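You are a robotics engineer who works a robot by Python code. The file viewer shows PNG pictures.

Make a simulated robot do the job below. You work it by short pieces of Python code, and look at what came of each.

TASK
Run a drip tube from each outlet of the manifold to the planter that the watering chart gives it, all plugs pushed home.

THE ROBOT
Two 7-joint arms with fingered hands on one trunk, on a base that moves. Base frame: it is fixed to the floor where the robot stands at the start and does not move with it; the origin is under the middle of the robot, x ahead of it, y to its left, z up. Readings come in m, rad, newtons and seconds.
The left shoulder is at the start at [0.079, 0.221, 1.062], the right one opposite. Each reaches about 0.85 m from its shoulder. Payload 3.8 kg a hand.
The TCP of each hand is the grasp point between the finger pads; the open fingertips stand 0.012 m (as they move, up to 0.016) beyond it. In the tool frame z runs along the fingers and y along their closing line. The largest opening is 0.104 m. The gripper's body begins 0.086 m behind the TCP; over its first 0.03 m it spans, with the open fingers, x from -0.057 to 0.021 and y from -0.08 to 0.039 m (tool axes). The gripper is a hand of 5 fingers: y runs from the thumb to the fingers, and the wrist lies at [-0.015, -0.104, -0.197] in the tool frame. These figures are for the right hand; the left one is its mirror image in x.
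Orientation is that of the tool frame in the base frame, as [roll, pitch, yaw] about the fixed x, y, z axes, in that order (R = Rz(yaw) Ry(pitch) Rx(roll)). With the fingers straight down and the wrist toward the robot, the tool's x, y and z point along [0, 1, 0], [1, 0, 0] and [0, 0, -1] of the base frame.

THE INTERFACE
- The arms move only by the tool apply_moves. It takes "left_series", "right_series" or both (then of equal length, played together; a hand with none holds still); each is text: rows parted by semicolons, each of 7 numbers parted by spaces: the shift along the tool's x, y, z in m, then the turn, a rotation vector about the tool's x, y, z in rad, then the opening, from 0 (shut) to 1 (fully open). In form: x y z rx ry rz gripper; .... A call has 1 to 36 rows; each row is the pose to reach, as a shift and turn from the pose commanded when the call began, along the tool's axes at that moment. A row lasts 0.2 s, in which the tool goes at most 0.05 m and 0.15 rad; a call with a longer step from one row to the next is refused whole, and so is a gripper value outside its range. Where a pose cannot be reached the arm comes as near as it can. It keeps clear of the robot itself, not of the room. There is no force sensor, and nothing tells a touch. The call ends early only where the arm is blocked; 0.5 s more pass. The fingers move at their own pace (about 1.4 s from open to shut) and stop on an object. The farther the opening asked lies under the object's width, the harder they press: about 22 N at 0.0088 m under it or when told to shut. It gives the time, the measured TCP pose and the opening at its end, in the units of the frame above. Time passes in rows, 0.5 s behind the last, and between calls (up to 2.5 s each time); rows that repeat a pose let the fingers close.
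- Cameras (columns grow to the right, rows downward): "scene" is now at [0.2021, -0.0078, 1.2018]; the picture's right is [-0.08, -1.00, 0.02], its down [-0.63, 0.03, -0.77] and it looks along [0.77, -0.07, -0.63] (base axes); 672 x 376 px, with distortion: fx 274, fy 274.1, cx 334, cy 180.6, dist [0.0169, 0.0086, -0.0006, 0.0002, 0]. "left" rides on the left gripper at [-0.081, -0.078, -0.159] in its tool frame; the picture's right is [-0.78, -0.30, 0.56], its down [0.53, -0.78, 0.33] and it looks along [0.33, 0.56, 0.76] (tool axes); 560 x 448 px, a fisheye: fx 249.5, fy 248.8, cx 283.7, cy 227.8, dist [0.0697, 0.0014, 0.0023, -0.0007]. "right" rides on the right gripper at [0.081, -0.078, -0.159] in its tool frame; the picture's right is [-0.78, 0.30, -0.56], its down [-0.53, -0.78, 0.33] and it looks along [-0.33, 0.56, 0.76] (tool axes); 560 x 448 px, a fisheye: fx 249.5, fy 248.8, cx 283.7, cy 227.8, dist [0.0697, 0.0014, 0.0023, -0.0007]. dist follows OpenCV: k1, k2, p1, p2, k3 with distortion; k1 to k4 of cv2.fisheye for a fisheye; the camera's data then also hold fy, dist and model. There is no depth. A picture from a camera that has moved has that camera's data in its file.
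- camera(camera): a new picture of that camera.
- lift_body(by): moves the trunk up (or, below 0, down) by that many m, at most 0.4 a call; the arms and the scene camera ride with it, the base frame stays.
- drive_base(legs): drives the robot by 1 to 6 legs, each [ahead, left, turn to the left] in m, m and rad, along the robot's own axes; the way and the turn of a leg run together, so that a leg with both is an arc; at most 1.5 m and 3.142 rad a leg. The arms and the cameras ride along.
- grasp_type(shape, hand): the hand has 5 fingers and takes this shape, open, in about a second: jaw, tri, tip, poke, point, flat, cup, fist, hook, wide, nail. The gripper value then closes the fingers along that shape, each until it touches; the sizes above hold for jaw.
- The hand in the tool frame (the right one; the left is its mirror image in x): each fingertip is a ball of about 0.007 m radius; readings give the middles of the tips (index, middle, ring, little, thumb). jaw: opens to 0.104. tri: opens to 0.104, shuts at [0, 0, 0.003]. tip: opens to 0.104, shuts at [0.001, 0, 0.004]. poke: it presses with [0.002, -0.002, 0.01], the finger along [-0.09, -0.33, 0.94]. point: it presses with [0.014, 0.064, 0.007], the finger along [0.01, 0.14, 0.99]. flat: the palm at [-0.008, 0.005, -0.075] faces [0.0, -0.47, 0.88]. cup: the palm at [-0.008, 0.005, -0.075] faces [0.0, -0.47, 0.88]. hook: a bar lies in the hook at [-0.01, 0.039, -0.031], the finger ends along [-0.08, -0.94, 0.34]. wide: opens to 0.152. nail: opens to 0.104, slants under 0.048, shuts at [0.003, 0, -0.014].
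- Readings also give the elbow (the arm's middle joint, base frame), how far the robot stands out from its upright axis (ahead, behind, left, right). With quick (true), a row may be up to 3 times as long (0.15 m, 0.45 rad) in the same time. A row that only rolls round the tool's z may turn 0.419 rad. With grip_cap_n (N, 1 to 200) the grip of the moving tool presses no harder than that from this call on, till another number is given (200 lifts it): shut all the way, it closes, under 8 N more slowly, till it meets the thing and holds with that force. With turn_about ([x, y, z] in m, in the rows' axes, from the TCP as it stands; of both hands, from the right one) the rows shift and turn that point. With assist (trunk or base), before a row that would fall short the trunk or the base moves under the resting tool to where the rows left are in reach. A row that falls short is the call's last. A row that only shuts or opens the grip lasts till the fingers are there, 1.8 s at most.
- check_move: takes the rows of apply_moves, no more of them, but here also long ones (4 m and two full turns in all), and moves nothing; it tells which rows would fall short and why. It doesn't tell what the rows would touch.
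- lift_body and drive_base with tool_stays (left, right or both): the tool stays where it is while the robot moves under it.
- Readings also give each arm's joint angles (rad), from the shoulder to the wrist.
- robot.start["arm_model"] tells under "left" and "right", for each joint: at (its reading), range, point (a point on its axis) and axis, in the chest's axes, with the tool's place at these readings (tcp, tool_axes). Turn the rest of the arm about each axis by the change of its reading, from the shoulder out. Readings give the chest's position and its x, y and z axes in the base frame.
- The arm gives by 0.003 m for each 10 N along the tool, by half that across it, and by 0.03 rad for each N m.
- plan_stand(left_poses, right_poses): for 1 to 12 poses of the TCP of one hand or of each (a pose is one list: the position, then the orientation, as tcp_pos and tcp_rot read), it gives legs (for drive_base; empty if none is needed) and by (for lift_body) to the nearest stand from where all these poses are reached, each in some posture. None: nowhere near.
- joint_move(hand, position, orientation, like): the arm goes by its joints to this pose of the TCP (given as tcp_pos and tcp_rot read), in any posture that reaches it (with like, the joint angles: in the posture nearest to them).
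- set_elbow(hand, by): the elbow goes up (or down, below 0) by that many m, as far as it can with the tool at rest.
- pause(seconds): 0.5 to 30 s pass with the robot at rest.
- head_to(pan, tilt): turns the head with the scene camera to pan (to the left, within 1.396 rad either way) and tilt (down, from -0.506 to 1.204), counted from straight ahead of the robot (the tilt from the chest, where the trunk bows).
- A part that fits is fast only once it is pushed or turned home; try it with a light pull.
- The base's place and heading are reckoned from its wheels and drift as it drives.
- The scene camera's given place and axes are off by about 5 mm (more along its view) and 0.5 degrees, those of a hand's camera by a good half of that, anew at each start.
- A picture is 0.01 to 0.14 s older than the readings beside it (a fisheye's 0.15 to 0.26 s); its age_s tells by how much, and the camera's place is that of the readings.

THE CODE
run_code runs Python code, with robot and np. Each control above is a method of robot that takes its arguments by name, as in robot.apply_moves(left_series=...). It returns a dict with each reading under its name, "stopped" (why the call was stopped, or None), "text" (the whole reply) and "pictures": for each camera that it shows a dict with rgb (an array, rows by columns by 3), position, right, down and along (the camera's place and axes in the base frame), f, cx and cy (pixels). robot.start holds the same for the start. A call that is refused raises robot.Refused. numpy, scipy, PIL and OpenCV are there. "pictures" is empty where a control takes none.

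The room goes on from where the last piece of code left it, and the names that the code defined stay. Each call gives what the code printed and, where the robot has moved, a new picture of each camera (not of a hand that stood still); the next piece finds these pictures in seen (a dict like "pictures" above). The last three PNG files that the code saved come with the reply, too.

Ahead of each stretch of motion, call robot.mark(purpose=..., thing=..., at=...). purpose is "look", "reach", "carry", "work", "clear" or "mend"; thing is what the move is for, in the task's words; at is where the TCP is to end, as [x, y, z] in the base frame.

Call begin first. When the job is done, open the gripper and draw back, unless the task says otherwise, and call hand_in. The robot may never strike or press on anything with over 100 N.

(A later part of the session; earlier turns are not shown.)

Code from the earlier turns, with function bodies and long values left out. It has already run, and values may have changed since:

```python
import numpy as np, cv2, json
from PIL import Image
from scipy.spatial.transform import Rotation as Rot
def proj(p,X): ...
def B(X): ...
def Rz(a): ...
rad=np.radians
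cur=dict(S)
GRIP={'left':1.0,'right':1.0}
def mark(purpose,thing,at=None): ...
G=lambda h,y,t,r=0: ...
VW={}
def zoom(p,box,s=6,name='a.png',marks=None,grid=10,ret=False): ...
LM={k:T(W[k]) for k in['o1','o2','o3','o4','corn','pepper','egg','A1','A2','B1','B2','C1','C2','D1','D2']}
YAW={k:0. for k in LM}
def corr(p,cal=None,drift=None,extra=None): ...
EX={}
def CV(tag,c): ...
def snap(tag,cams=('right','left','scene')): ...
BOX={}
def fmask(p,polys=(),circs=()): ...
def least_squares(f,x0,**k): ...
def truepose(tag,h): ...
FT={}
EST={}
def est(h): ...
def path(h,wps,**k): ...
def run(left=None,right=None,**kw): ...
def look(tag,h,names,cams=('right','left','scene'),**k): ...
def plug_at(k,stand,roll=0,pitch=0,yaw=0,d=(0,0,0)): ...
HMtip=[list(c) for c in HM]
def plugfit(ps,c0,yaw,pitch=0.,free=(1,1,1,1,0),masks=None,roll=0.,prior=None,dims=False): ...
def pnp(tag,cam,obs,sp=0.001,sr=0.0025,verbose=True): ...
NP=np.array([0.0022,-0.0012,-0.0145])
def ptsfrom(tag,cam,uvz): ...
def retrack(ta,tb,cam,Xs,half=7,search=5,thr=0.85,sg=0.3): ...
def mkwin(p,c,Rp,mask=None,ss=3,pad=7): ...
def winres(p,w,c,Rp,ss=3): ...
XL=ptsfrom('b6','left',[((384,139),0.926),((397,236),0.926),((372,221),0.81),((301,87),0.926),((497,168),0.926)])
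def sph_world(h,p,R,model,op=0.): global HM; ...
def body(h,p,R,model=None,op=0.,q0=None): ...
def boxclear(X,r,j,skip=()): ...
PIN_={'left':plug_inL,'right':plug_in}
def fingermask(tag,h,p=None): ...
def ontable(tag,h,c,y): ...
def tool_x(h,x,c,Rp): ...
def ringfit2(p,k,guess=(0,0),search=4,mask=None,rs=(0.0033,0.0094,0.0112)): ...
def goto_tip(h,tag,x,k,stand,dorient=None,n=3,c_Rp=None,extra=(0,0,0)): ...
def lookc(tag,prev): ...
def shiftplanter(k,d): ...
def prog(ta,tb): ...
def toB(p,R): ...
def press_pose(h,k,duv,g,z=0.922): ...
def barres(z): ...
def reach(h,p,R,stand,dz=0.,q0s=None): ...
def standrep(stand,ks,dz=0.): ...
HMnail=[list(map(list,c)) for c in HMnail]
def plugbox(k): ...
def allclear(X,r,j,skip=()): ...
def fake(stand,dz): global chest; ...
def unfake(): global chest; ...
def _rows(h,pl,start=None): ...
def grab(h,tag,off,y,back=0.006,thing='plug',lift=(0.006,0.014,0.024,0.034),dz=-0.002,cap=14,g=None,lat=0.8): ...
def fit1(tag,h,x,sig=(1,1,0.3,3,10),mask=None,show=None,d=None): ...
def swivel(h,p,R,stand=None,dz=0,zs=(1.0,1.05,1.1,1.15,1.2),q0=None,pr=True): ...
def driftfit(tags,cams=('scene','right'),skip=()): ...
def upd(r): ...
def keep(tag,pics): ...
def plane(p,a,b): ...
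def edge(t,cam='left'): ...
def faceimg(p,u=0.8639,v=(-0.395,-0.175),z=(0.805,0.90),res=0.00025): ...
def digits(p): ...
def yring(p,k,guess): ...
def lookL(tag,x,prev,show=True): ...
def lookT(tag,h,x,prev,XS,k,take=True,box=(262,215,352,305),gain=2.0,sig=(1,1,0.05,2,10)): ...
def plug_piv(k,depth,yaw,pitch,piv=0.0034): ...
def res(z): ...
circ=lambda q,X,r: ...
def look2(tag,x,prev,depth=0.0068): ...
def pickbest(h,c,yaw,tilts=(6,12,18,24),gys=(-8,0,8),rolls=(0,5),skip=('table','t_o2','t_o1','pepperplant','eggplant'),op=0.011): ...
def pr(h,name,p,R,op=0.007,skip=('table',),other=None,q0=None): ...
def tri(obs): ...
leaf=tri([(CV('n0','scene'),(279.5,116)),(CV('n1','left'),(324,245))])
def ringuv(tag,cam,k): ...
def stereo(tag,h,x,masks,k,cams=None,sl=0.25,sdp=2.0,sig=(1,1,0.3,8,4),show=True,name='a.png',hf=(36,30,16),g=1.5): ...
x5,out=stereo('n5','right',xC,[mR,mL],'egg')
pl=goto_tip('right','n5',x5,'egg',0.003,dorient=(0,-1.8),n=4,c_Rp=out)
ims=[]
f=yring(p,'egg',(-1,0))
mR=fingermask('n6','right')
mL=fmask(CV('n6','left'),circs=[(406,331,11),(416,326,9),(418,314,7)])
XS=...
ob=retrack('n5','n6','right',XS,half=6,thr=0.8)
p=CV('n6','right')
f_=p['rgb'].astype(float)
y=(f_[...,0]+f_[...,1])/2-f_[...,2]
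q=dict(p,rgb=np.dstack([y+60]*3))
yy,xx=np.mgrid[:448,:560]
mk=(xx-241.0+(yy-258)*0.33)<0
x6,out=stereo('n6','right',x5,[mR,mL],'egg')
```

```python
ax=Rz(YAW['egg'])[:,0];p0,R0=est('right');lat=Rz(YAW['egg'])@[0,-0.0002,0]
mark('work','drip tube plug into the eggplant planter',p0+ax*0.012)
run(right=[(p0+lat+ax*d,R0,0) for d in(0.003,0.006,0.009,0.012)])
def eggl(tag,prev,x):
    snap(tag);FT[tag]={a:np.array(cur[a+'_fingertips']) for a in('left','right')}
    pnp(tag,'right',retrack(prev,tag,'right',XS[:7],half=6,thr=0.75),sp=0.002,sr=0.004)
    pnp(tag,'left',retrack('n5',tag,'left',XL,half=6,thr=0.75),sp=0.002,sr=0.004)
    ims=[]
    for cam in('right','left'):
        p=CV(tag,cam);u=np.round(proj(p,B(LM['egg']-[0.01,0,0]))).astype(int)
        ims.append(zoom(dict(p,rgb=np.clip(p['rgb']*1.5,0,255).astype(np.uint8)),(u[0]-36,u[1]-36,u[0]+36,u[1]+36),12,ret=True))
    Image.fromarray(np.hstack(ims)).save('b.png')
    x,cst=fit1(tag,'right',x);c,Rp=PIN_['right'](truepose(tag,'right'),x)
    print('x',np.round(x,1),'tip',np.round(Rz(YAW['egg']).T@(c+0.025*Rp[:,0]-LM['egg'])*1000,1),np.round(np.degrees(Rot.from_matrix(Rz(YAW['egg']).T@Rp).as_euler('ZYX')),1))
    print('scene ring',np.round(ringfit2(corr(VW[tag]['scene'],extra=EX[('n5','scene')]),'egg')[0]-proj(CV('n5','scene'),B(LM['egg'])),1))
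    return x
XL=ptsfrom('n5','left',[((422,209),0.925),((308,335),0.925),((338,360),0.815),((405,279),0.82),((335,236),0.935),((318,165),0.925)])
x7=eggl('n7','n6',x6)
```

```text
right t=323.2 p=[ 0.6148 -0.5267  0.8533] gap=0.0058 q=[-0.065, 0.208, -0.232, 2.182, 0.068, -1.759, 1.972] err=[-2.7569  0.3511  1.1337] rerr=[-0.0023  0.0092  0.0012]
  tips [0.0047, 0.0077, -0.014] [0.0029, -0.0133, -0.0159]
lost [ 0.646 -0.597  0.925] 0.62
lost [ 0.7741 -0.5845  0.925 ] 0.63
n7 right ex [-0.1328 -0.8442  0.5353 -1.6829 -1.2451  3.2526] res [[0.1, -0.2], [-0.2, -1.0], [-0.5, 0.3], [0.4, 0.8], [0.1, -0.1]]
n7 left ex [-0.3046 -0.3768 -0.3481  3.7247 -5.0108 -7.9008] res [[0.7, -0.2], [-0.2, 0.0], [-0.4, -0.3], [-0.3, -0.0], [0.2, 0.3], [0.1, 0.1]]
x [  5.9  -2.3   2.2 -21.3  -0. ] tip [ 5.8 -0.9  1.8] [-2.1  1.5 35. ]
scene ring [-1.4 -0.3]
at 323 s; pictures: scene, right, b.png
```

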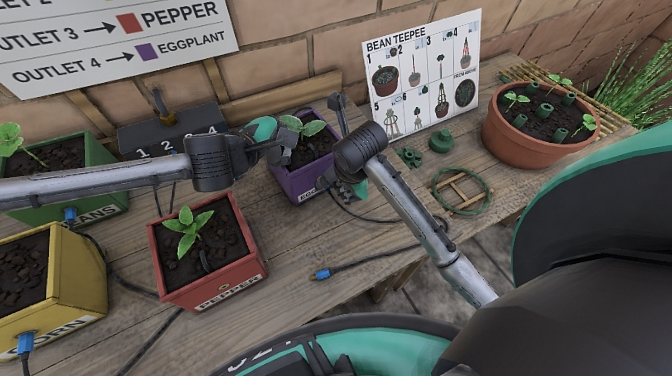

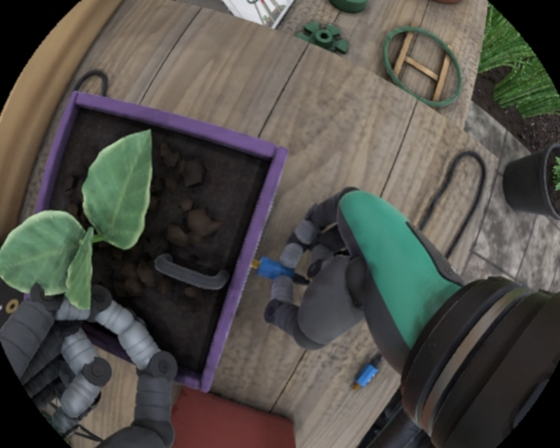

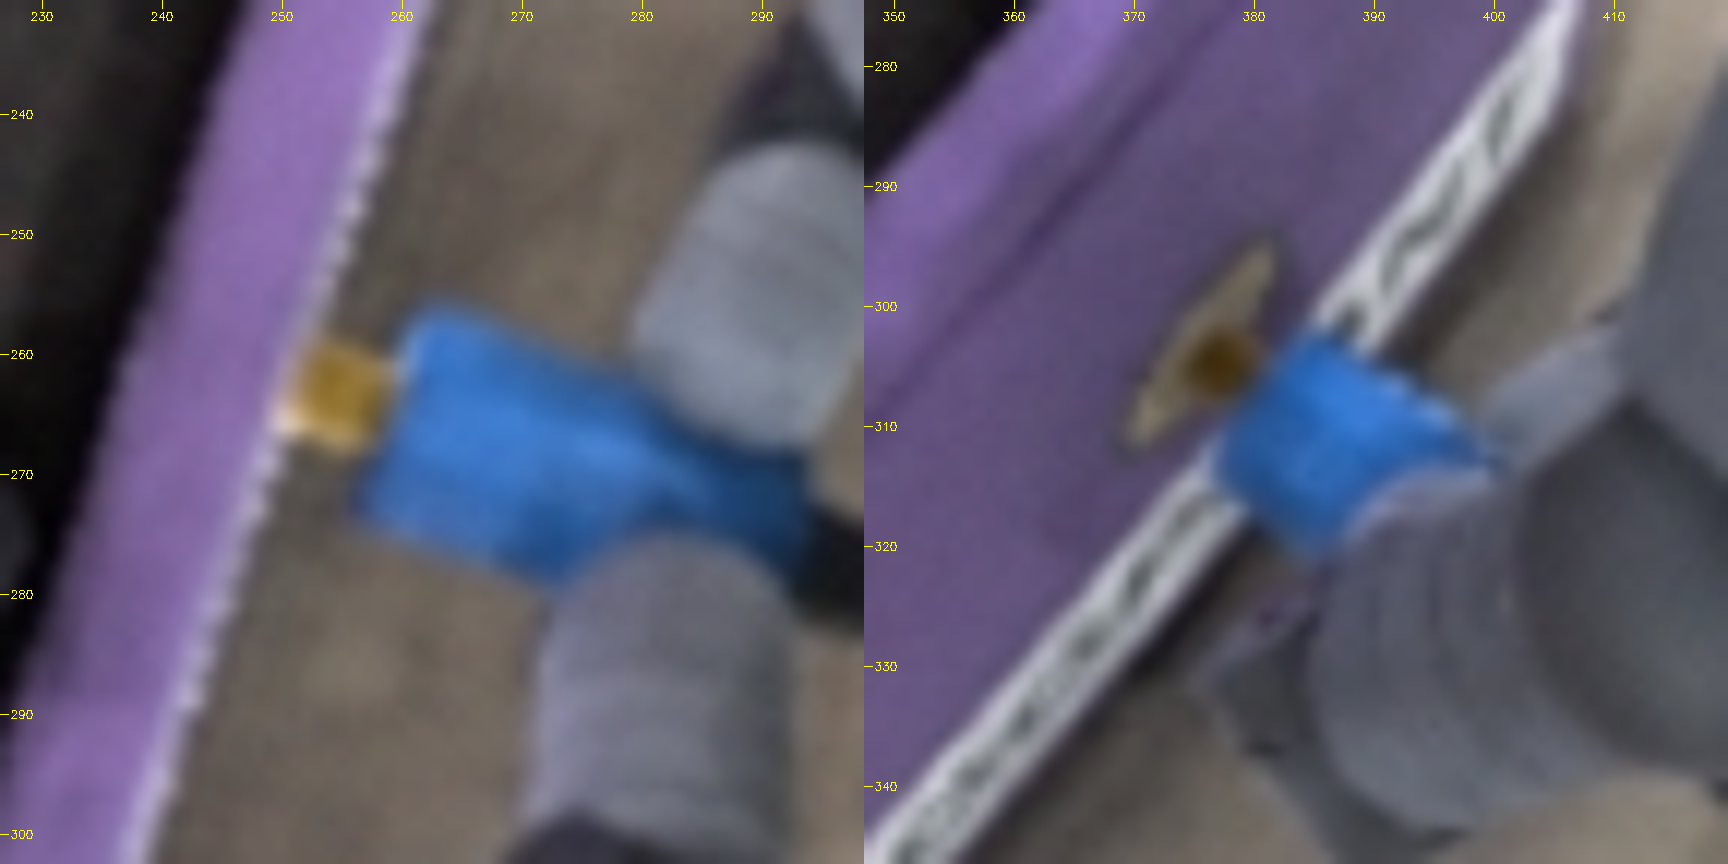

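```python
p0,R0=est('right')
mark('work','drip tube plug into the eggplant planter',p0+ax*0.007)
run(right=[(p0,R0,0)]+[(p0+ax*d,R0,0) for d in(0.003,0.006,0.009,0.011)],grip_cap_n=30)
x8=eggl('n8','n7',x7)
```

```text
right t=324.7 p=[ 0.6252 -0.5252  0.8526] gap=0.0053 q=[-0.026, 0.211, -0.241, 2.147, 0.08, -1.759, 1.981] err=[-3.2347  0.946   0.4337] rerr=[0.0005 0.0087 0.0011]
  tips [0.0044, 0.0086, -0.0135] [0.0013, -0.0127, -0.0145]
lost [ 0.646 -0.597  0.925] 0.3
n8 right ex [-0.315  -1.7369  0.017   0.5759  2.9901  4.9243] res [[0.5, 0.0], [-0.1, 0.4], [-0.1, -0.3], [0.7, -0.0], [0.2, 1.0], [-3.2, -0.9]]
lost [ 0.6457 -0.5952  0.925 ] 0.59
n8 left ex [-0.6757  1.5106 -0.0915  0.2185 -0.9921  2.2917] res [[-0.2, -0.1], [0.3, -0.1], [0.0, 0.3], [0.2, 0.3], [-0.5, -0.3]]
x [  5.4  -1.8   2.2 -13.1  -5.4] tip [12.6 -2.   7.3] [-2.4 -8.  34.9]
scene ring [-3.9  0.7]
at 325 s; pictures: scene, right, left, b.png
```

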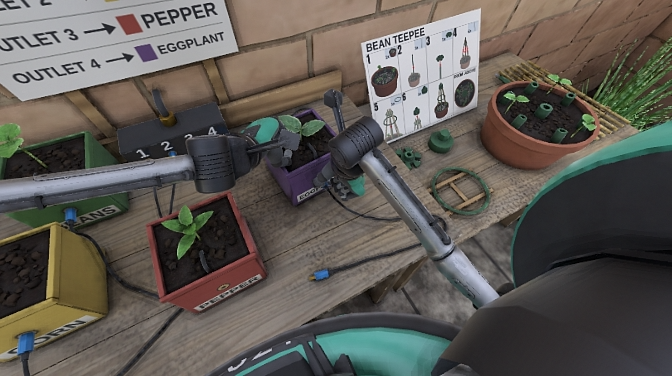

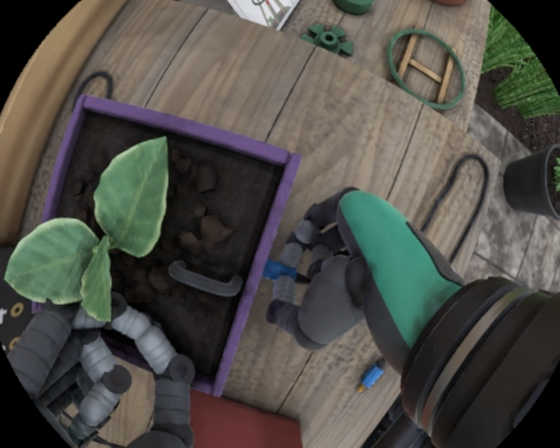

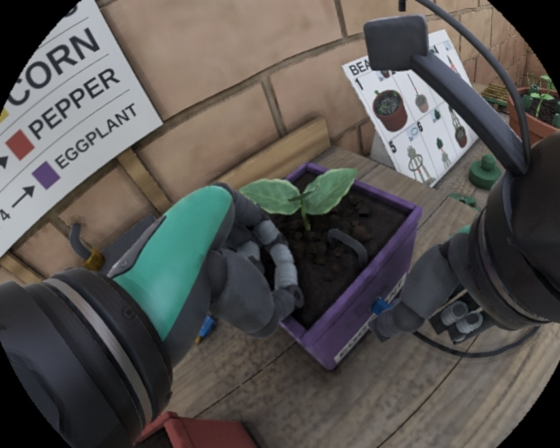

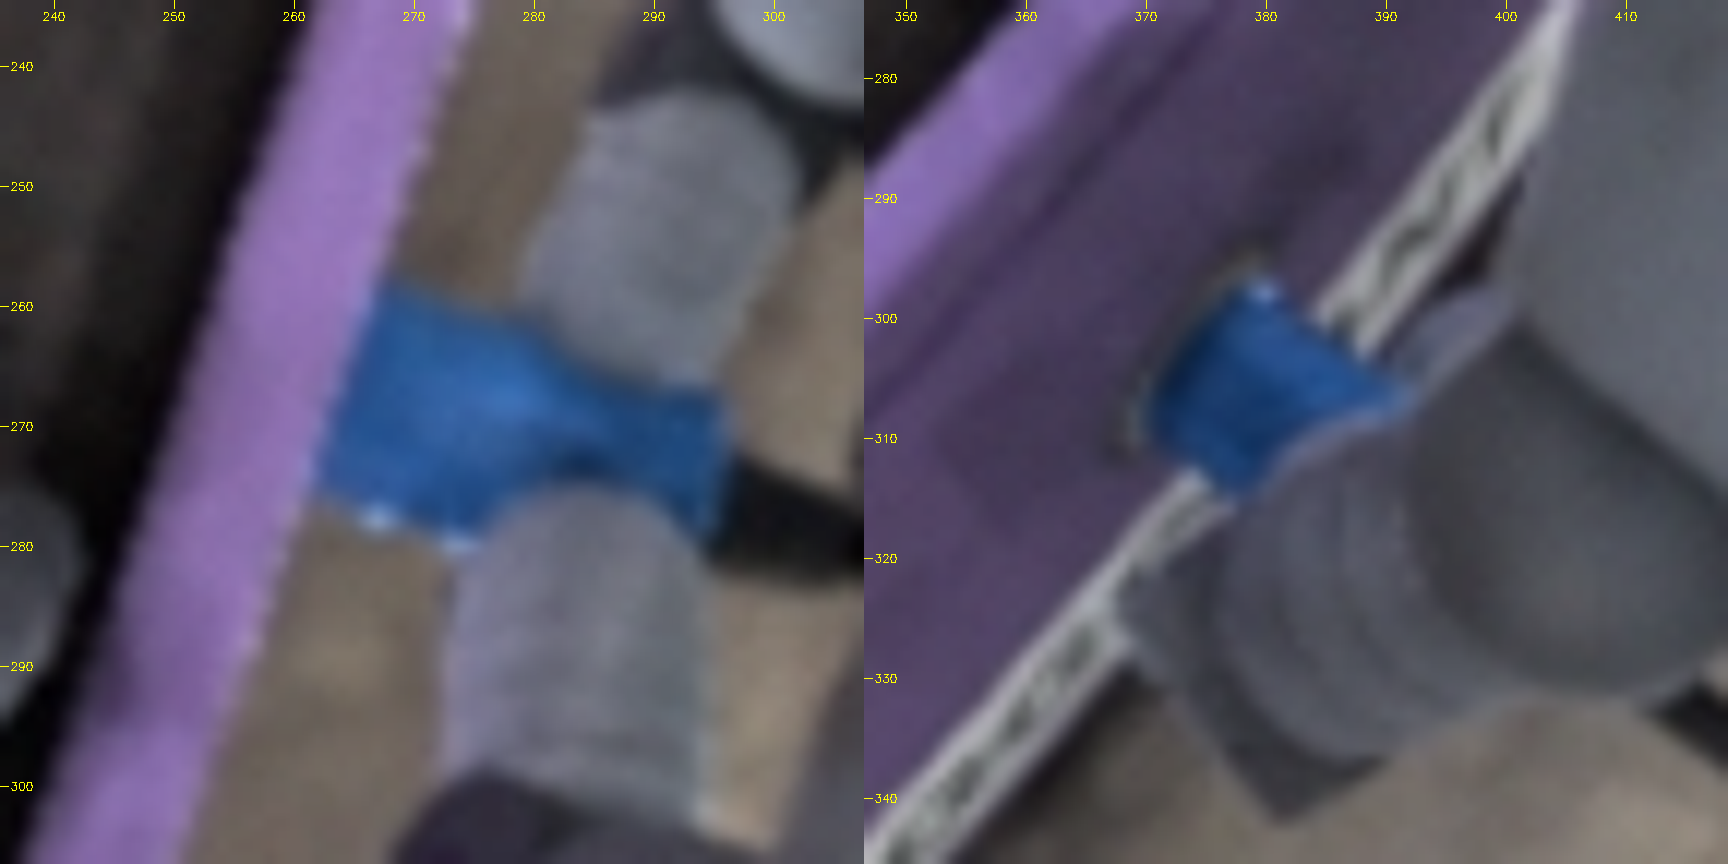

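```python
def depthfit(tag,cam,k,mask=None,s0=-0.011):
    p=CV(tag,cam);c,Rp=plug_at(k,s0);w=mkwin(p,c,Rp,np.ones(p['rgb'].shape[:2],bool) if mask is None else mask)
    s=least_squares(lambda z:np.r_[winres(p,w,c+Rz(YAW[k])@z*1e-3,Rp),z[1:]/0.7],np.zeros(3),jac='3-point',max_nfev=12);return np.round(s.x+[-s0*1000,0,0],1)
mL=fmask(CV('n8','left'),circs=[(390,318,11),(398,312,9),(398,303,7)]);print('depth',depthfit('n8','left','egg',mL))
p0,R0=est('right')
mark('work','drip tube plug in the eggplant planter, light pull',p0-ax*0.009)
run(right=[(p0-ax*d,R0,0) for d in(0.003,0.006,0.009)],grip_cap_n=4)
x9=eggl('n9','n8',x7);print('depth',depthfit('n9','left','egg',mL))
```

```text
depth [11.6  0.3 -0.2]
right t=325.9 p=[ 0.6203 -0.5274  0.8533] gap=0.0059 q=[-0.049, 0.216, -0.237, 2.168, 0.077, -1.751, 1.981] err=[ 0.8258 -0.4853  1.1337] rerr=[0.0006 0.0036 0.0043]
  tips [0.0039, 0.0095, -0.0128] [0.0039, -0.0145, -0.0152]
n9 right ex [-2.1186 -1.0637  0.9247 -0.7039  2.3436  1.0707] res [[-0.0, -3.4], [-0.0, -0.1], [0.0, -0.2], [-0.1, 1.3], [0.9, 2.4], [0.1, -0.4], [-0.6, 0.1]]
lost [ 0.6457 -0.5952  0.925 ] 0.66
n9 left ex [-2.5858  0.0972  0.3972  0.4762 -1.3499 -0.0863] res [[-0.2, 0.0], [0.0, -0.3], [0.2, 0.3], [0.5, 0.2], [-0.8, -0.3]]
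x [  7.7  -2.2   2.3 -24.1   0.8] tip [11.4 -0.9  1.2] [-1.2  4.2 35.2]
scene ring [-3.1  2.8]
depth [11.3  0.3 -0.2]
at 326 s; pictures: scene, right, b.png
```

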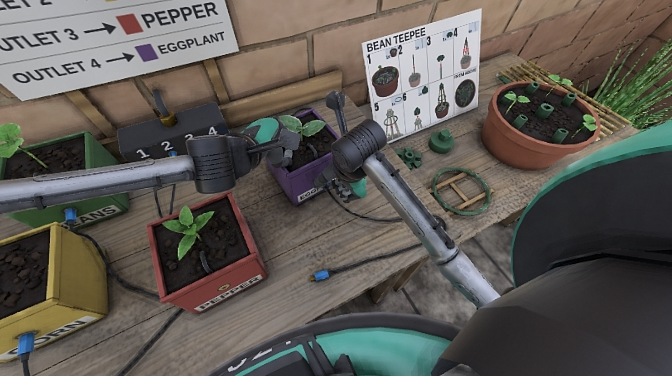

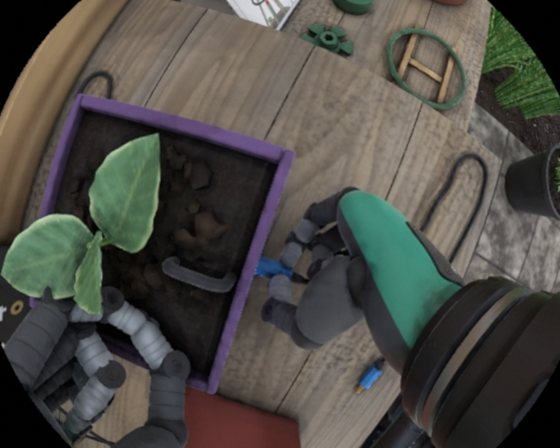

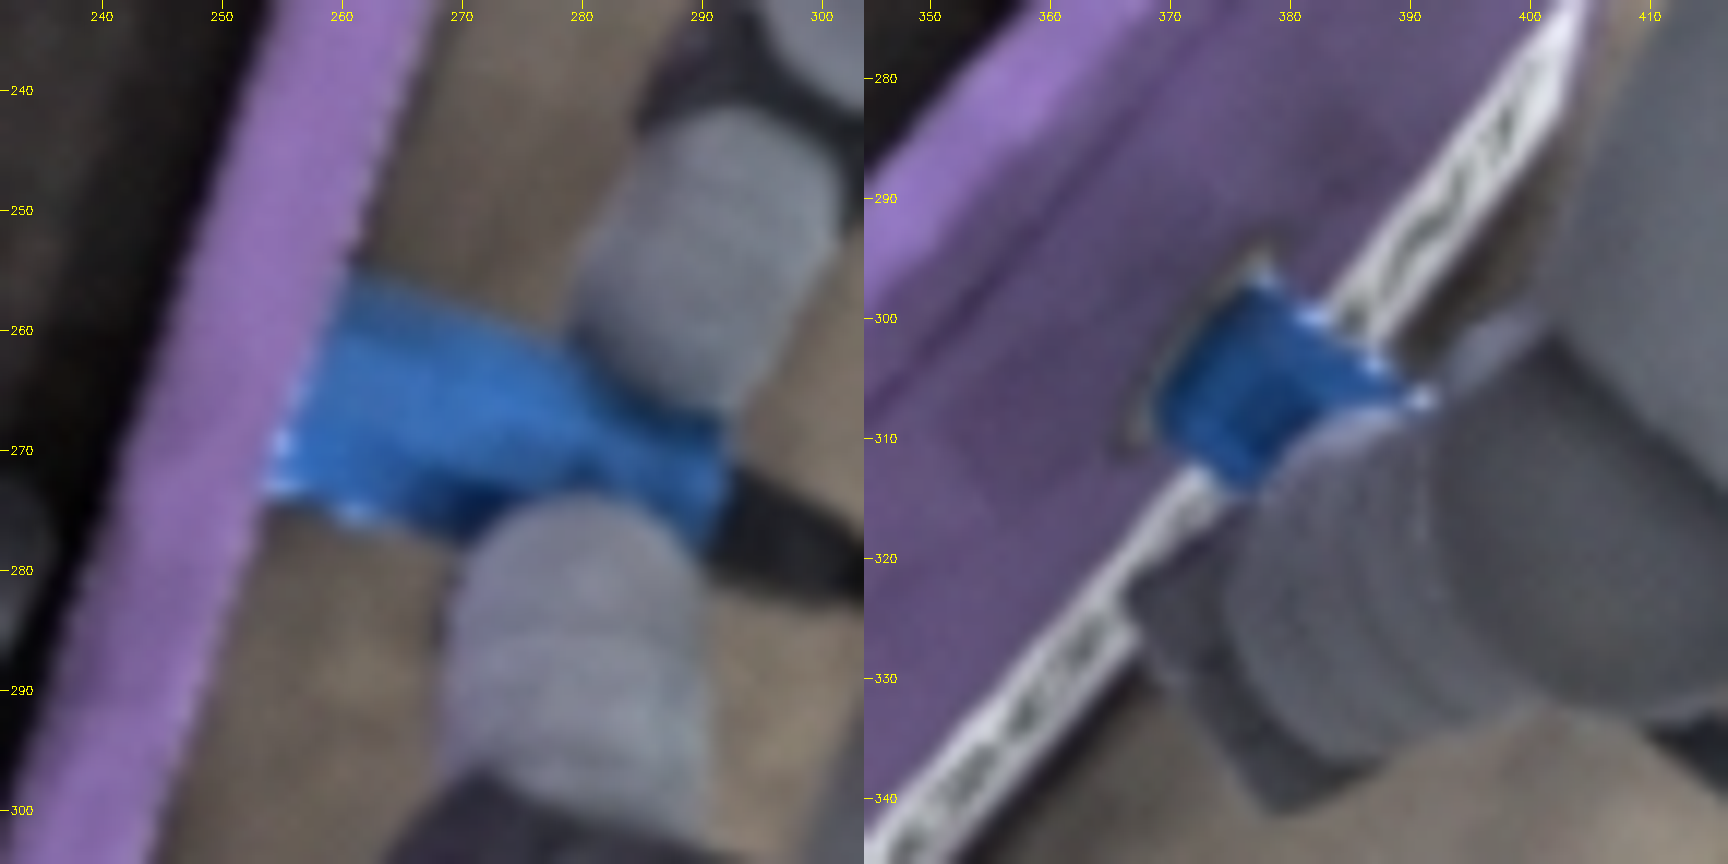

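```python
print(HMnail[5:])
for k in('egg','eggrim','eggplant'): BOX[k]=(BOX[k][0]+ax*0.003,)+BOX[k][1:]
LM['egg0']=LM['egg'].copy();LM['egg']=LM['egg']+ax*0.003;BOX['p_egg']=plugbox('egg')
def pickmap(c,yaw,op=0.0105):
    s=''
    for t in(10,14,18,22):
        best=None
        for gy in(-16,-8,0,8,16):
            for ro in(0,5):
                R=G('right',yaw+gy,t,ro);p=np.array(c)-Rz(rad(yaw))[:,0]*0.006+[0,0,0.001]-R@NP;X,r,j=sph_world('right',p,R,HMnail,op);b=boxclear(X,r,j,skip=('table','t_o2','t_o1','pepperplant','eggplant'));lf=(np.linalg.norm(X-leaf,axis=1)-r).min()
                sc=min(b[0],0.008)-abs(gy)*1e-4
                if best is None or sc>best[0]: best=(sc,gy,ro,b,round(float(lf),3))
        s+='\n   t%d gy%d r%d %s leaf %s'%(t,*best[1:])
    print(c,yaw,s)
for c,yw in(([0.805,-0.359,0.8086],116),([0.797,-0.362,0.8086],120),([0.785,-0.368,0.8086],125),([0.797,-0.345,0.8086],118),([0.79,-0.33,0.8086],118)): pickmap(c,yw)
```

```text
[[[0.011, 0.028, -0.074, 0.012], [0.005, -0.005, -0.098, 0.014], [0.0, -0.035, -0.115, 0.016]], [[-0.046, 0.02, -0.08, 0.012], [-0.043, -0.01, -0.098, 0.014], [-0.032, -0.035, -0.115, 0.016]], [[-0.015, 0.028, -0.074, 0.012], [-0.015, -0.005, -0.098, 0.016], [-0.015, -0.035, -0.115, 0.018]], [[-0.015, -0.058, -0.136, 0.034], [-0.015, -0.104, -0.197, 0.036]], [[0.085, -0.086, -0.17, 0.024], [0.0, -0.09, -0.175, 0.008]]]
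[0.805, -0.359, 0.8086] 116 
   t10 gy-16 r0 (0.0002, 'man', 'index') leaf 0.029
   t14 gy-16 r5 (-0.0047, 'eggrim', 'wrist') leaf 0.018
   t18 gy8 r5 (-0.0103, 'eggrim', 'wrist') leaf 0.009
   t22 gy8 r5 (-0.0105, 'man', 'ring') leaf 0.011
[0.797, -0.362, 0.8086] 120 
   t10 gy-16 r5 (-0.0007, 'eggrim', 'wrist') leaf 0.023
   t14 gy-16 r5 (-0.0097, 'eggrim', 'wrist') leaf 0.011
   t18 gy16 r5 (-0.0075, 'man', 'little') leaf 0.022
   t22 gy16 r5 (-0.0067, 'man', 'ring') leaf 0.028
[0.785, -0.368, 0.8086] 125 
   t10 gy-16 r5 (-0.0084, 'eggrim', 'wrist') leaf 0.013
   t14 gy16 r5 (-0.0116, 'eggrim', 'wrist') leaf 0.013
   t18 gy16 r5 (-0.0075, 'eggrim', 'wrist') leaf 0.019
   t22 gy16 r5 (-0.0031, 'eggrim', 'wrist') leaf 0.027
[0.797, -0.345, 0.8086] 118 
   t10 gy-8 r5 (0.0076, 'man', 'ring') leaf 0.032
   t14 gy-16 r5 (0.0064, 'man', 'index') leaf 0.03
   t18 gy-16 r5 (-0.0017, 'eggrim', 'wrist') leaf 0.017
   t22 gy8 r5 (-0.0109, 'eggrim', 'wrist') leaf 0.012
[0.79, -0.33, 0.8086] 118 
   t10 gy0 r0 (0.0128, 'man', 'little') leaf 0.031
   t14 gy-8 r0 (0.0111, 'eggrim', 'wrist') leaf 0.031
   t18 gy-16 r0 (0.0089, 'eggrim', 'wrist') leaf 0.034
   t22 gy-16 r5 (0.0027, 'eggrim', 'wrist') leaf 0.021
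at 326 s; pictures: none, as the robot has not moved
```

```python
ds={}
for k in('D1','D2'):
    f=plugfit([CV('n2','right'),CV('n1','left')],LM[k],rad(113),free=(1,1,0,1,0));ds[k]=f[:2];print(k,np.round(f[0],4),np.degrees(f[1]),f[-1])
def plugboxes(k,c,y):
    BOX['b'+k]=(c,np.array([0.013,0.0064,0.0064]),y);BOX['n'+k]=(c+Rz(y)[:,0]*0.019,np.array([0.006,0.003,0.003]),y);BOX['c'+k]=(c-Rz(y)[:,0]*0.0185,np.array([0.0055,0.0042,0.0042]),y);BOX['t'+k]=(c-Rz(y)[:,0]*0.055-[0,0,0.002],np.array([0.031,0.003,0.004]),y)
def noboxes(k):
    for a in'bnct': BOX.pop(a+k,None)
plugboxes('D1',*ds['D1'])
c2,y2=ds['D2'];out=[]
for h,y0 in(('right',0),('left',-180)):
  out=[]
  for back,op in((0.004,0.0085),(0.021,0.006)):
    for t in(-6,0,6,12,18):
        for gy in(-30,-20,-10,0,10,20,30):
            for ro in(-4,0,4,8):
                for bias in(0,0.001):
                    R=G(h,np.degrees(y2)+y0+gy,t,ro);opx=(op+0.0075)/np.cos(rad(gy))-0.0075;p=c2+Rz(y2)@[-back,bias,0.0012]-R@(NP*[1 if h=='right' else -1,1,1]);X,r,j=sph_world(h,p,R,HMnail,opx)
                    b=allclear(X,r,j,skip=('table','pepperplant','eggplant'));bD=[x for x in b if x[1][1:]=='D1'][0];bO=[x for x in b if x[1][1:]!='D1'][0]
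                    out.append((round(min(bD[0]+0.006,bO[0]),4),h,back,t,gy,ro,bias,bD,bO,float(round((np.linalg.norm(X-leaf,axis=1)-r).min(),3)),float(round((X[:,2]-r).min(),4))))
  for bk in(0.004,0.021):
    for o in sorted([o for o in out if o[2]==bk],reverse=True)[:8]: print(o)
```

```text
D1 [ 0.8118 -0.3553  0.8089] 112.19246743639413 0.8677924435108272
D2 [ 0.7735 -0.3734  0.8087] 113.58042896744338 0.8566881123627721
(0.0025, 'right', 0.004, 6, -30, -4, 0.001, (-0.0035, 'cD1', 'index'), (0.0072, 'egg', 'palm'), 0.073, 0.8001)
(0.0023, 'right', 0.004, 0, -30, -4, 0.001, (-0.0037, 'cD1', 'index'), (0.0147, 'egg', 'palm'), 0.084, 0.8003)
(0.0022, 'right', 0.004, -6, -30, -4, 0.001, (-0.0038, 'cD1', 'index'), (0.0129, 'pepperrim', 'wrist'), 0.095, 0.8005)
(0.002, 'right', 0.004, -6, 30, 8, 0.001, (-0.004, 'nD1', 'index'), (0.006, 'eggrim', 'wrist'), 0.025, 0.7984)
(0.0018, 'right', 0.004, 6, -30, 4, 0.001, (-0.0042, 'cD1', 'index'), (0.0068, 'egg', 'palm'), 0.061, 0.8002)
(0.0018, 'right', 0.004, 6, -30, 0, 0.001, (-0.0042, 'cD1', 'index'), (0.0072, 'egg', 'palm'), 0.067, 0.802)
(0.0017, 'right', 0.004, 0, -30, 0, 0.001, (-0.0043, 'cD1', 'index'), (0.0147, 'egg', 'palm'), 0.079, 0.8019)
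(0.0016, 'right', 0.004, 6, -30, -4, 0, (-0.0044, 'cD1', 'index'), (0.0076, 'egg', 'palm'), 0.073, 0.8001)
(0.0056, 'right', 0.021, -6, -30, -4, 0.001, (-0.0004, 'tD1', 'index'), (0.0086, 'egg', 'palm'), 0.08, 0.8007)
(0.0047, 'right', 0.021, -6, -30, -4, 0, (-0.0013, 'tD1', 'index'), (0.0092, 'egg', 'palm'), 0.08, 0.8007)
(0.0044, 'right', 0.021, -6, -30, 0, 0.001, (-0.0016, 'tD1', 'index'), (0.0089, 'egg', 'palm'), 0.075, 0.8019)
(0.0043, 'right', 0.021, -6, -20, -4, 0.001, (-0.0017, 'tD1', 'index'), (0.0076, 'egg', 'palm'), 0.068, 0.8008)
(0.0042, 'right', 0.021, -6, -30, 4, 0.001, (-0.0018, 'tD1', 'index'), (0.0095, 'egg', 'palm'), 0.072, 0.8003)
(0.0035, 'right', 0.021, -6, -20, -4, 0, (-0.0025, 'tD1', 'index'), (0.008, 'egg', 'palm'), 0.068, 0.8008)
(0.0034, 'right', 0.021, -6, -30, 0, 0, (-0.0026, 'tD1', 'index'), (0.0096, 'egg', 'palm'), 0.075, 0.8019)
(0.0032, 'right', 0.021, -6, -30, 4, 0, (-0.0028, 'tD1', 'index'), (0.01, 'egg', 'palm'), 0.072, 0.8003)
(0.0034, 'left', 0.004, 0, -30, 4, 0.001, (-0.0026, 'cD1', 'index'), (0.01, 'eggrim', 'camera'), 0.056, 0.8003)
(0.0032, 'left', 0.004, 6, -30, 4, 0.001, (-0.0028, 'cD1', 'index'), (0.0106, 'pepperrim', 'wrist'), 0.064, 0.8001)
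(0.0031, 'left', 0.004, 12, -30, 4, 0.001, (-0.0029, 'cD1', 'index'), (0.0096, 'pepperrim', 'wrist'), 0.075, 0.7998)
(0.003, 'left', 0.004, -6, -30, 0, 0.001, (-0.003, 'cD1', 'index'), (0.0059, 'eggrim', 'camera'), 0.042, 0.8019)
(0.003, 'left', 0.004, -6, -30, -4, 0.001, (-0.003, 'cD1', 'index'), (0.0115, 'eggrim', 'camera'), 0.03, 0.8001)
(0.0029, 'left', 0.004, 18, -30, 4, 0.001, (-0.0031, 'cD1', 'index'), (0.0073, 'pepperrim', 'wrist'), 0.088, 0.7995)
(0.0028, 'left', 0.004, 0, -30, 0, 0.001, (-0.0032, 'cD1', 'index'), (0.0158, 'eggrim', 'camera'), 0.046, 0.8019)
(0.0028, 'left', 0.004, 0, -30, -4, 0.001, (-0.0032, 'cD1', 'index'), (0.0211, 'eggrim', 'camera'), 0.036, 0.8002)
(0.0064, 'left', 0.021, 0, -30, 4, 0.001, (0.0004, 'tD1', 'index'), (0.0091, 'eggrim', 'camera'), 0.043, 0.8005)
(0.0063, 'left', 0.021, 12, -30, 4, 0.001, (0.0003, 'tD1', 'index'), (0.0144, 'pepperrim', 'wrist'), 0.059, 0.8)
(0.0063, 'left', 0.021, 6, -30, 4, 0.001, (0.0003, 'tD1', 'index'), (0.0156, 'pepperrim', 'wrist'), 0.049, 0.8002)
(0.0062, 'left', 0.021, 18, -30, 4, 0.001, (0.0002, 'tD1', 'index'), (0.0121, 'pepperrim', 'wrist'), 0.072, 0.7997)
(0.0056, 'left', 0.021, 6, -10, 8, 0.001, (-0.0004, 'cD1', 'index'), (0.0098, 'eggrim', 'camera'), 0.023, 0.7977)
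(0.0055, 'left', 0.021, 6, -30, 4, 0, (-0.0005, 'tD1', 'index'), (0.0163, 'pepperrim', 'wrist'), 0.048, 0.8002)
(0.0055, 'left', 0.021, 0, -30, 4, 0, (-0.0005, 'tD1', 'index'), (0.0091, 'eggrim', 'camera'), 0.042, 0.8005)
(0.0054, 'left', 0.021, 12, -30, 4, 0, (-0.0006, 'tD1', 'index'), (0.0151, 'pepperrim', 'wrist'), 0.058, 0.8)
at 326 s; pictures: none, as the robot has not moved
```

```python
a=zoom(CV('n9','scene'),(145,185,245,285),7,ret=True);b=zoom(CV('n0','right'),(90,20,190,120),7,ret=True);c=zoom(CV('n1','right'),(380,40,480,140),7,ret=True)
Image.fromarray(np.hstack([a,b])).save('a.png')
a=zoom(CV('n0','scene'),(260,90,340,170),8,ret=True);b=zoom(CV('n1','left'),(315,195,425,305),6,ret=True)[:640];c=zoom(CV('n2','right'),(350,0,440,90),7,ret=True)
Image.fromarray(np.hstack([a[:630],b[:630],c[:630]])).save('b.png')
```

```text
at 326 s; pictures: a.png, b.png
```

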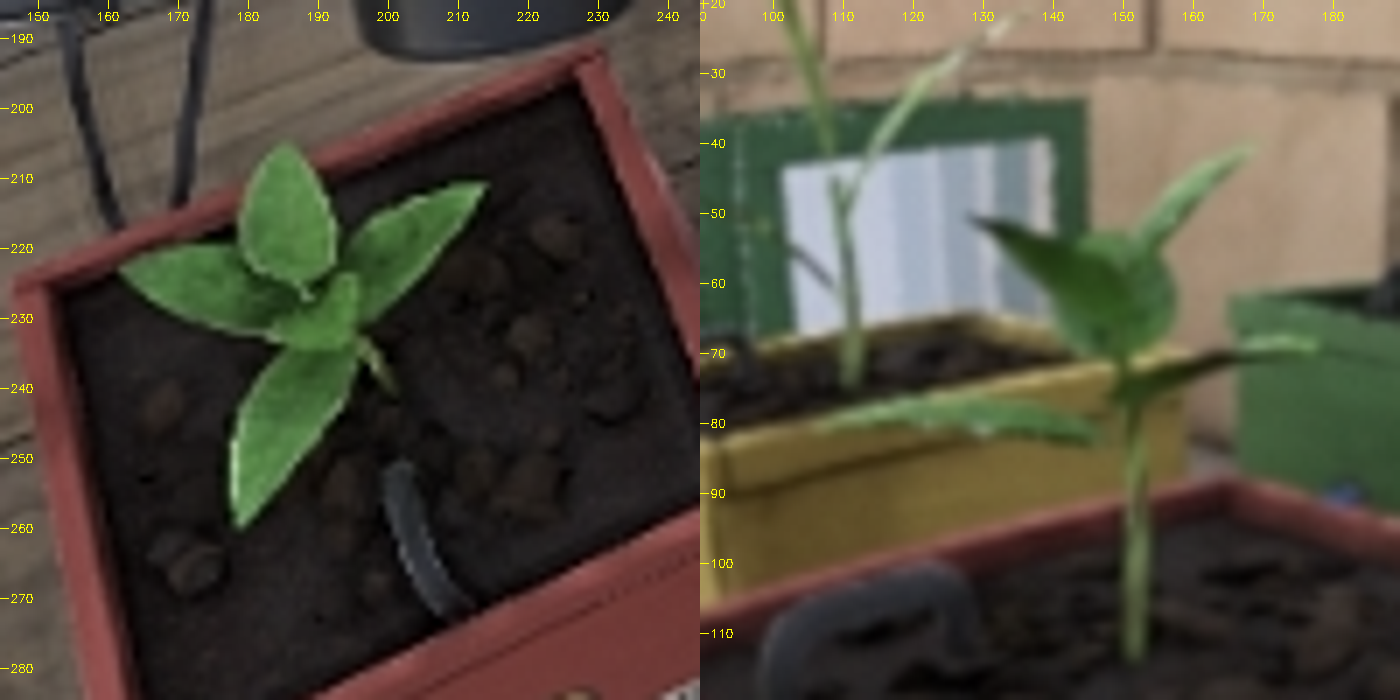

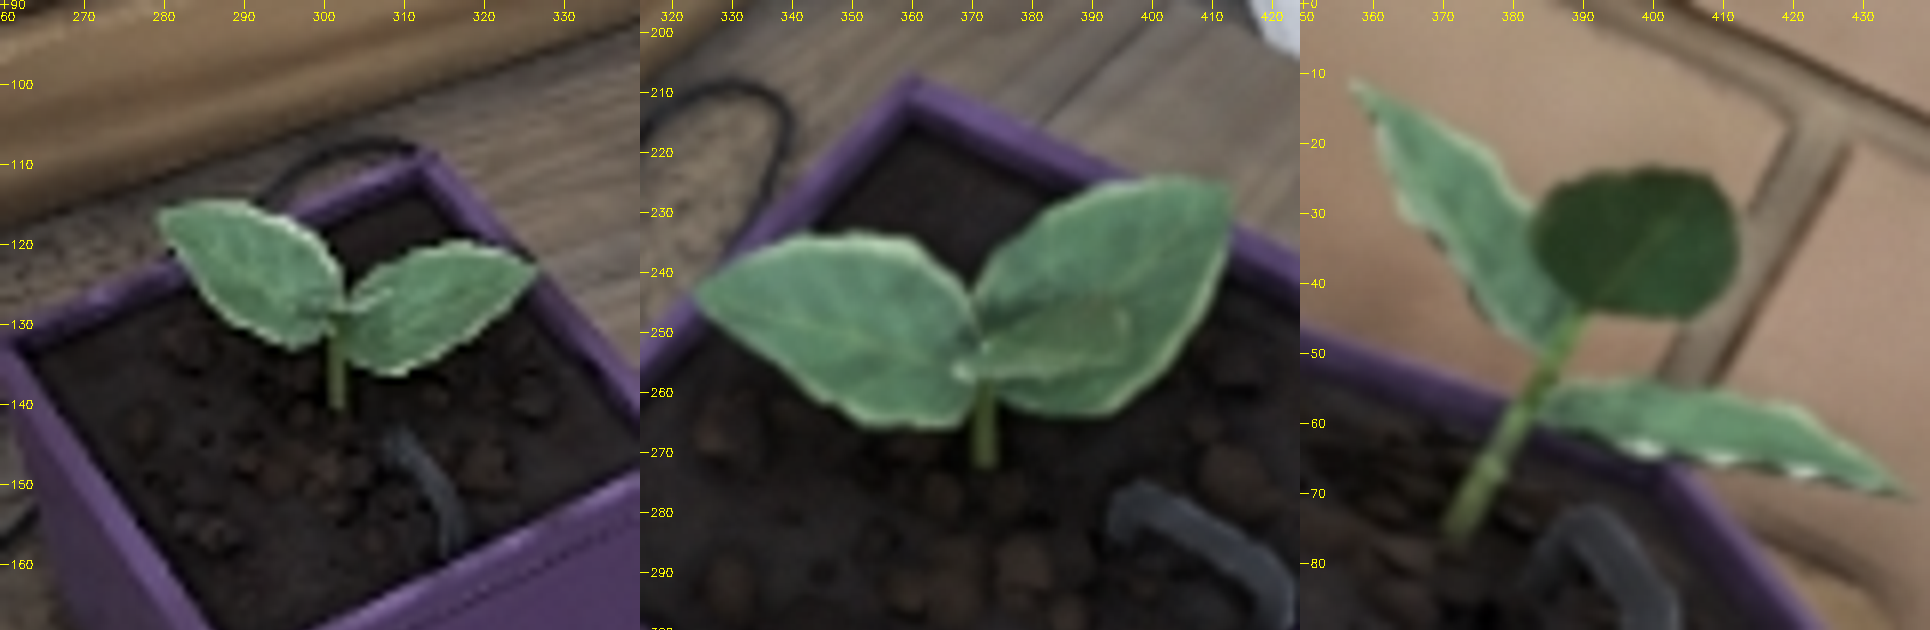

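```python
sc_,r0=CV('n5','scene'),CV('n0','right')
PT=[tri([(sc_,a),(r0,b)]) for a,b in(((185,205),(169,40.5)),((214,211),(178,69)),((178.5,260),(107,81)),((194.5,223.5),(128,50.5)),((161,222.5),(154,55)))];print(np.round(PT,3))
ET=[leaf+ax*0.003,tri([(CV('n0','scene'),(326.5,123)),(CV('n1','left'),(413,227)),(CV('n2','right'),(436,70))])+ax*0.003,tri([(CV('n0','scene'),(308,126)),(CV('n1','left'),(395,245)),(CV('n2','right'),(405,25))])+ax*0.003];print(np.round(ET,3))
LV=[]
for tips,st in((PT,np.array([0.582,-0.283,0.965])),(ET,np.array([0.709,-0.524,0.958]))):
    for t in tips: LV+=[np.r_[st+(t-st)*f,r] for f,r in((0,0.004),(0.3,0.011),(0.55,0.012),(0.8,0.007),(1,0.001))]
LV=np.array(LV)
def leafclr(X,r): return float(round((np.linalg.norm(X[:,None]-LV[None,:,:3],axis=2)-r[:,None]-LV[:,3]).min(),3))
NT=np.array([0.0003,-0.0008,0.003]);out=[]
dv=Rz(y2)@[0.043,0.02,0];print(c2+dv)
for t in(0,6,12,18,24):
    for gy in(-20,-10,0,10,20):
        for ro in(-8,-4,0,4):
            R=G('left',np.degrees(y2)-180+gy,t,ro);p=c2+Rz(y2)@[-0.002,0,0.002]-R@NT;X,r,j=sph_world('left',p,R,HMtip,0.008)
            b=allclear(X,r,j,skip=('table','pepperplant','eggplant'));X2=X+dv+[0,0,0.003];b2=boxclear(X2,r,j,skip=('table','pepperplant','eggplant','bD1','nD1','cD1','tD1'))
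            bD=[x for x in b if x[1][1:]=='D1'][0];bO=[x for x in b if x[1][1:]!='D1'][0]
            out.append((min(bO[0],b2[0],leafclr(X,r),leafclr(X2,r)),t,gy,ro,bD,bO,b2,leafclr(X,r),leafclr(X2,r)))
for o in sorted(out,reverse=True)[:14]: print(o)
```

```text
[[ 0.601 -0.295  0.996]
 [ 0.59  -0.325  0.971]
 [ 0.544 -0.259  0.957]
 [ 0.56  -0.298  0.993]
 [ 0.605 -0.254  0.976]]
[[ 0.738 -0.491  0.977]
 [ 0.699 -0.575  0.955]
 [ 0.688 -0.526  0.98 ]]
[ 0.7379 -0.342   0.8087]
(0.026, 0, 20, -8, (0.0002, 'bD1', 'index'), (0.0337, 'eggrim', 'wrist'), (0.0262, 'pepperrim', 'wrist'), 0.028, 0.026)
(0.0232, 6, -20, -8, (0.001, 'bD1', 'index'), (0.0366, 'man', 'index'), (0.0232, 'pepperrim', 'wrist'), 0.03, 0.032)
(0.0198, 6, -10, -8, (-0.0003, 'bD1', 'index'), (0.037, 'man', 'index'), (0.0198, 'pepperrim', 'wrist'), 0.02, 0.034)
(0.0196, 12, -20, -8, (0.0004, 'bD1', 'index'), (0.0371, 'man', 'index'), (0.0196, 't_o2', 'little'), 0.05, 0.026)
(0.0163, 6, 20, -8, (0.0007, 'bD1', 'index'), (0.0429, 'eggrim', 'wrist'), (0.0163, 'pepperrim', 'wrist'), 0.029, 0.04)
(0.0163, 6, 10, -8, (-0.0003, 'bD1', 'index'), (0.0417, 'man', 'index'), (0.0163, 'pepperrim', 'wrist'), 0.019, 0.041)
(0.016, 6, 0, -8, (-0.0006, 'bD1', 'index'), (0.0388, 'man', 'index'), (0.0175, 'pepperrim', 'wrist'), 0.016, 0.04)
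(0.0147, 12, -10, -8, (-0.0004, 'bD1', 'index'), (0.0389, 'man', 'index'), (0.0147, 'pepperrim', 'wrist'), 0.04, 0.021)
(0.014, 0, 20, -4, (0.0022, 'bD1', 'index'), (0.0267, 'eggrim', 'wrist'), (0.02, 'pepperrim', 'wrist'), 0.014, 0.014)
(0.014, 0, 10, -8, (-0.0006, 'bD1', 'index'), (0.0374, 'man', 'index'), (0.0241, 'pepperrim', 'wrist'), 0.014, 0.023)
(0.014, 0, -20, -4, (0.0034, 'bD1', 'index'), (0.0392, 'eggrim', 'camera'), (0.0154, 'pepperrim', 'wrist'), 0.014, 0.03)
(0.0134, 6, -20, -4, (0.0029, 'bD1', 'index'), (0.0405, 'pepperrim', 'wrist'), (0.0134, 'pepperrim', 'wrist'), 0.032, 0.018)
(0.0124, 18, -20, -8, (-0.0, 'bD1', 'index'), (0.0349, 't_o2', 'little'), (0.0124, 't_o2', 'little'), 0.056, 0.024)
(0.011, 0, -20, -8, (0.0017, 'bD1', 'index'), (0.0362, 'man', 'index'), (0.0253, 'pepperrim', 'wrist'), 0.011, 0.043)
at 326 s; pictures: none, as the robot has not moved
```

```python
def both(plL,plR,every=2,mL=None,mR=None,skipL=('table',),skipR=('table',),opL=0.007,opR=0.007):
    ql,qr=cur['left_joint angles'],cur['right_joint angles']
    for i,(a,b) in enumerate(zip(plL,plR)):
        A=body('left',a[0],a[1],mL,opL,ql);Bb=body('right',b[0],b[1],mR,opR,qr);ql,qr=A[3],Bb[3]
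        if i%every==0 or i==len(plL)-1: print(i,'L',np.round(a[0],3),'e%.3f'%A[4],boxclear(*A[:3],skip=skipL+('eggplant','pepperplant')),leafclr(*A[:2]),'| R',np.round(b[0],3),'e%.3f'%Bb[4],np.round(qr,1),boxclear(*Bb[:3],skip=skipR+('eggplant','pepperplant')),leafclr(*Bb[:2]),'gap',round((np.linalg.norm(A[0][:,None]-Bb[0][None],axis=2)-A[1][:,None]-Bb[1]).min(),3))
RD=G('left',np.degrees(y2)-180-17,6,-3);pD=c2+Rz(y2)@[-0.002,0,0.002]-RD@NT
pl0,Rl0=est('left');pr0,Rr0=est('right')
Rw=(np.array([0.68,-0.57,1.04]),G('right',75,20,10))
plR=path('right',[(pr0-Rr0[:,2]*0.04,Rr0,0.2),(np.array([0.585,-0.575,0.96]),G('right',25,20,30),0.22),(np.array([0.62,-0.585,1.03]),G('right',50,20,20),0.22),(Rw[0],Rw[1],0.22)],vmax=0.03,wmax=0.12)
plL=path('left',[(pl0+[0,0.012,0.035],Rl0,0),(np.array([0.725,-0.405,0.955]),G('left',-98,14,3),0.1),(pD+[0,0,0.09],RD,0.3)],n=len(plR))
both(plL,plR)
```

```text
0 L [ 0.688 -0.485  0.915] e0.000 (-0.0123, 'eggrim', 'thumb') -0.003 | R [ 0.617 -0.531  0.858] e0.000 [-0.1  0.2 -0.2  2.2  0.1 -1.8  2. ] (0.0062, 'p_egg', 'thumb') 0.078 gap 0.034
2 L [ 0.692 -0.47   0.937] e0.000 (0.0117, 'eggrim', 'thumb') 0.006 | R [ 0.603 -0.553  0.897] e0.000 [-0.1  0.3 -0.1  2.3  0.2 -1.9  1.9] (0.0344, 'eggrim', 'thumb') 0.089 gap 0.07
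4 L [ 0.702 -0.449  0.948] e0.000 (0.0298, 'eggrim', 'thumb') 0.027 | R [ 0.591 -0.568  0.94 ] e0.000 [-0.   0.4 -0.1  2.4  0.3 -2.   1.7] (0.0383, 'eggrim', 'index') 0.094 gap 0.1
6 L [ 0.715 -0.425  0.951] e0.000 (0.0397, 'eggrim', 'index') 0.053 | R [ 0.595 -0.577  0.978] e0.000 [ 0.1  0.5 -0.   2.4  0.5 -2.   1.5] (0.0543, 'eggrim', 'index') 0.087 gap 0.101
8 L [ 0.73  -0.406  0.946] e0.000 (0.0473, 'eggrim', 'index') 0.078 | R [ 0.612 -0.582  1.012] e0.000 [ 0.2  0.5 -0.   2.4  0.6 -2.   1.4] (0.0819, 'eggrim', 'index') 0.084 gap 0.109
10 L [ 0.748 -0.392  0.932] e0.000 (0.0519, 'eggrim', 'index') 0.089 | R [ 0.635 -0.581  1.032] e0.000 [ 0.4  0.6 -0.1  2.3  0.7 -1.9  1.2] (0.1036, 'eggrim', 'index') 0.083 gap 0.115
12 L [ 0.766 -0.381  0.913] e0.000 (0.06, 'eggrim', 'thumb') 0.095 | R [ 0.664 -0.574  1.037] e0.000 [ 0.4  0.6 -0.1  2.2  0.7 -1.8  1. ] (0.1121, 'eggrim', 'index') 0.078 gap 0.104
14 L [ 0.775 -0.375  0.904] e0.000 (0.0479, 'man', 'index') 0.094 | R [ 0.68 -0.57  1.04] e0.000 [ 0.5  0.6 -0.2  2.1  0.8 -1.8  0.9] (0.1164, 'eggrim', 'index') 0.077 gap 0.098
at 326 s; pictures: none, as the robot has not moved
```

```python
plR=[(p,R,0.2) for p,R,g in plR]
mark('clear','drip tube plug in the eggplant planter',Rw[0])
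run(left=[(pl0,Rl0,0)]+plL,right=[(pr0,Rr0,0.2)]+plR,grip_cap_n=14)
mark('reach','drip tube for the pepper planter',pD+[0,0,0.028])
upd(robot.grasp_type(shape='tip',hand='left'));GRIP['left']=1.0
EST.pop('left')
p0,R0=est('left');print(np.round(p0,4))
pl=path('left',[(pD+[0,0,0.05],RD,0.22),(pD+[0,0,0.026],RD,0.2)],n=7);pl=[(p,R,0.2) for p,R,g in pl]
run(left=pl)
tt=look('m1','left',['o3','o4','D1','D2'],cams=('left','scene'));print(np.round(tt[[0,4]],4))
snap('m1r',('right',))
```

```text
left t=330.3 p=[ 0.7754 -0.3724  0.9053] gap=0.0306 q=[1.574, 0.415, -1.881, 1.609, 0.867, -1.124, 1.686] err=[0.2014 2.6454 1.6091] rerr=[0.0034 0.0014 0.0002]
  tips [-0.0024, 0.0231, -0.0132] [-0.0019, -0.0232, -0.0149]
right t=330.3 p=[ 0.6821 -0.5686  1.0404] gap=0.0214 q=[0.553, 0.805, -0.312, 2.147, 0.897, -1.625, 1.011] err=[2.0923 1.4197 0.4   ] rerr=[-0.0053  0.0049  0.0017]
  tips [0.0016, 0.0177, -0.0129] [0.0027, -0.0172, -0.0144]
[ 0.7754 -0.3723  0.9053]
left t=333.3 p=[ 0.7773 -0.3761  0.8387] gap=0.0209 q=[1.452, 0.347, -1.927, 1.48, 0.761, -1.037, 1.737] err=[ 2.0539 -0.9682 -0.9909] rerr=[ 0.0017 -0.0009 -0.0035]
  tips [-0.0008, 0.0135, 0.0031] [0.0003, -0.0161, 0.0017]
m1 left  o4(1.1,0.8|0.90) D2(1.1,-1.3)
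 ex [-0.9415 -0.3306  2.3665  1.6333  1.054  -2.2664] res [0.3 0.7]
m1 scene  D1(-1.5,0.7) D2(-1.6,1.6)
 ex [ 0.4488 -0.8661  0.1445 -3.2691 -1.8145 -2.4752] res [0.3 0.6]
true-aim [-2.2587 -1.511   2.469 ] [ 0.0008  0.0018 -0.0046]
[[ 0.7863 -0.3762  0.8384]
 [ 0.7569 -0.3783  0.8413]]
at 333 s; pictures: scene, right, left
```

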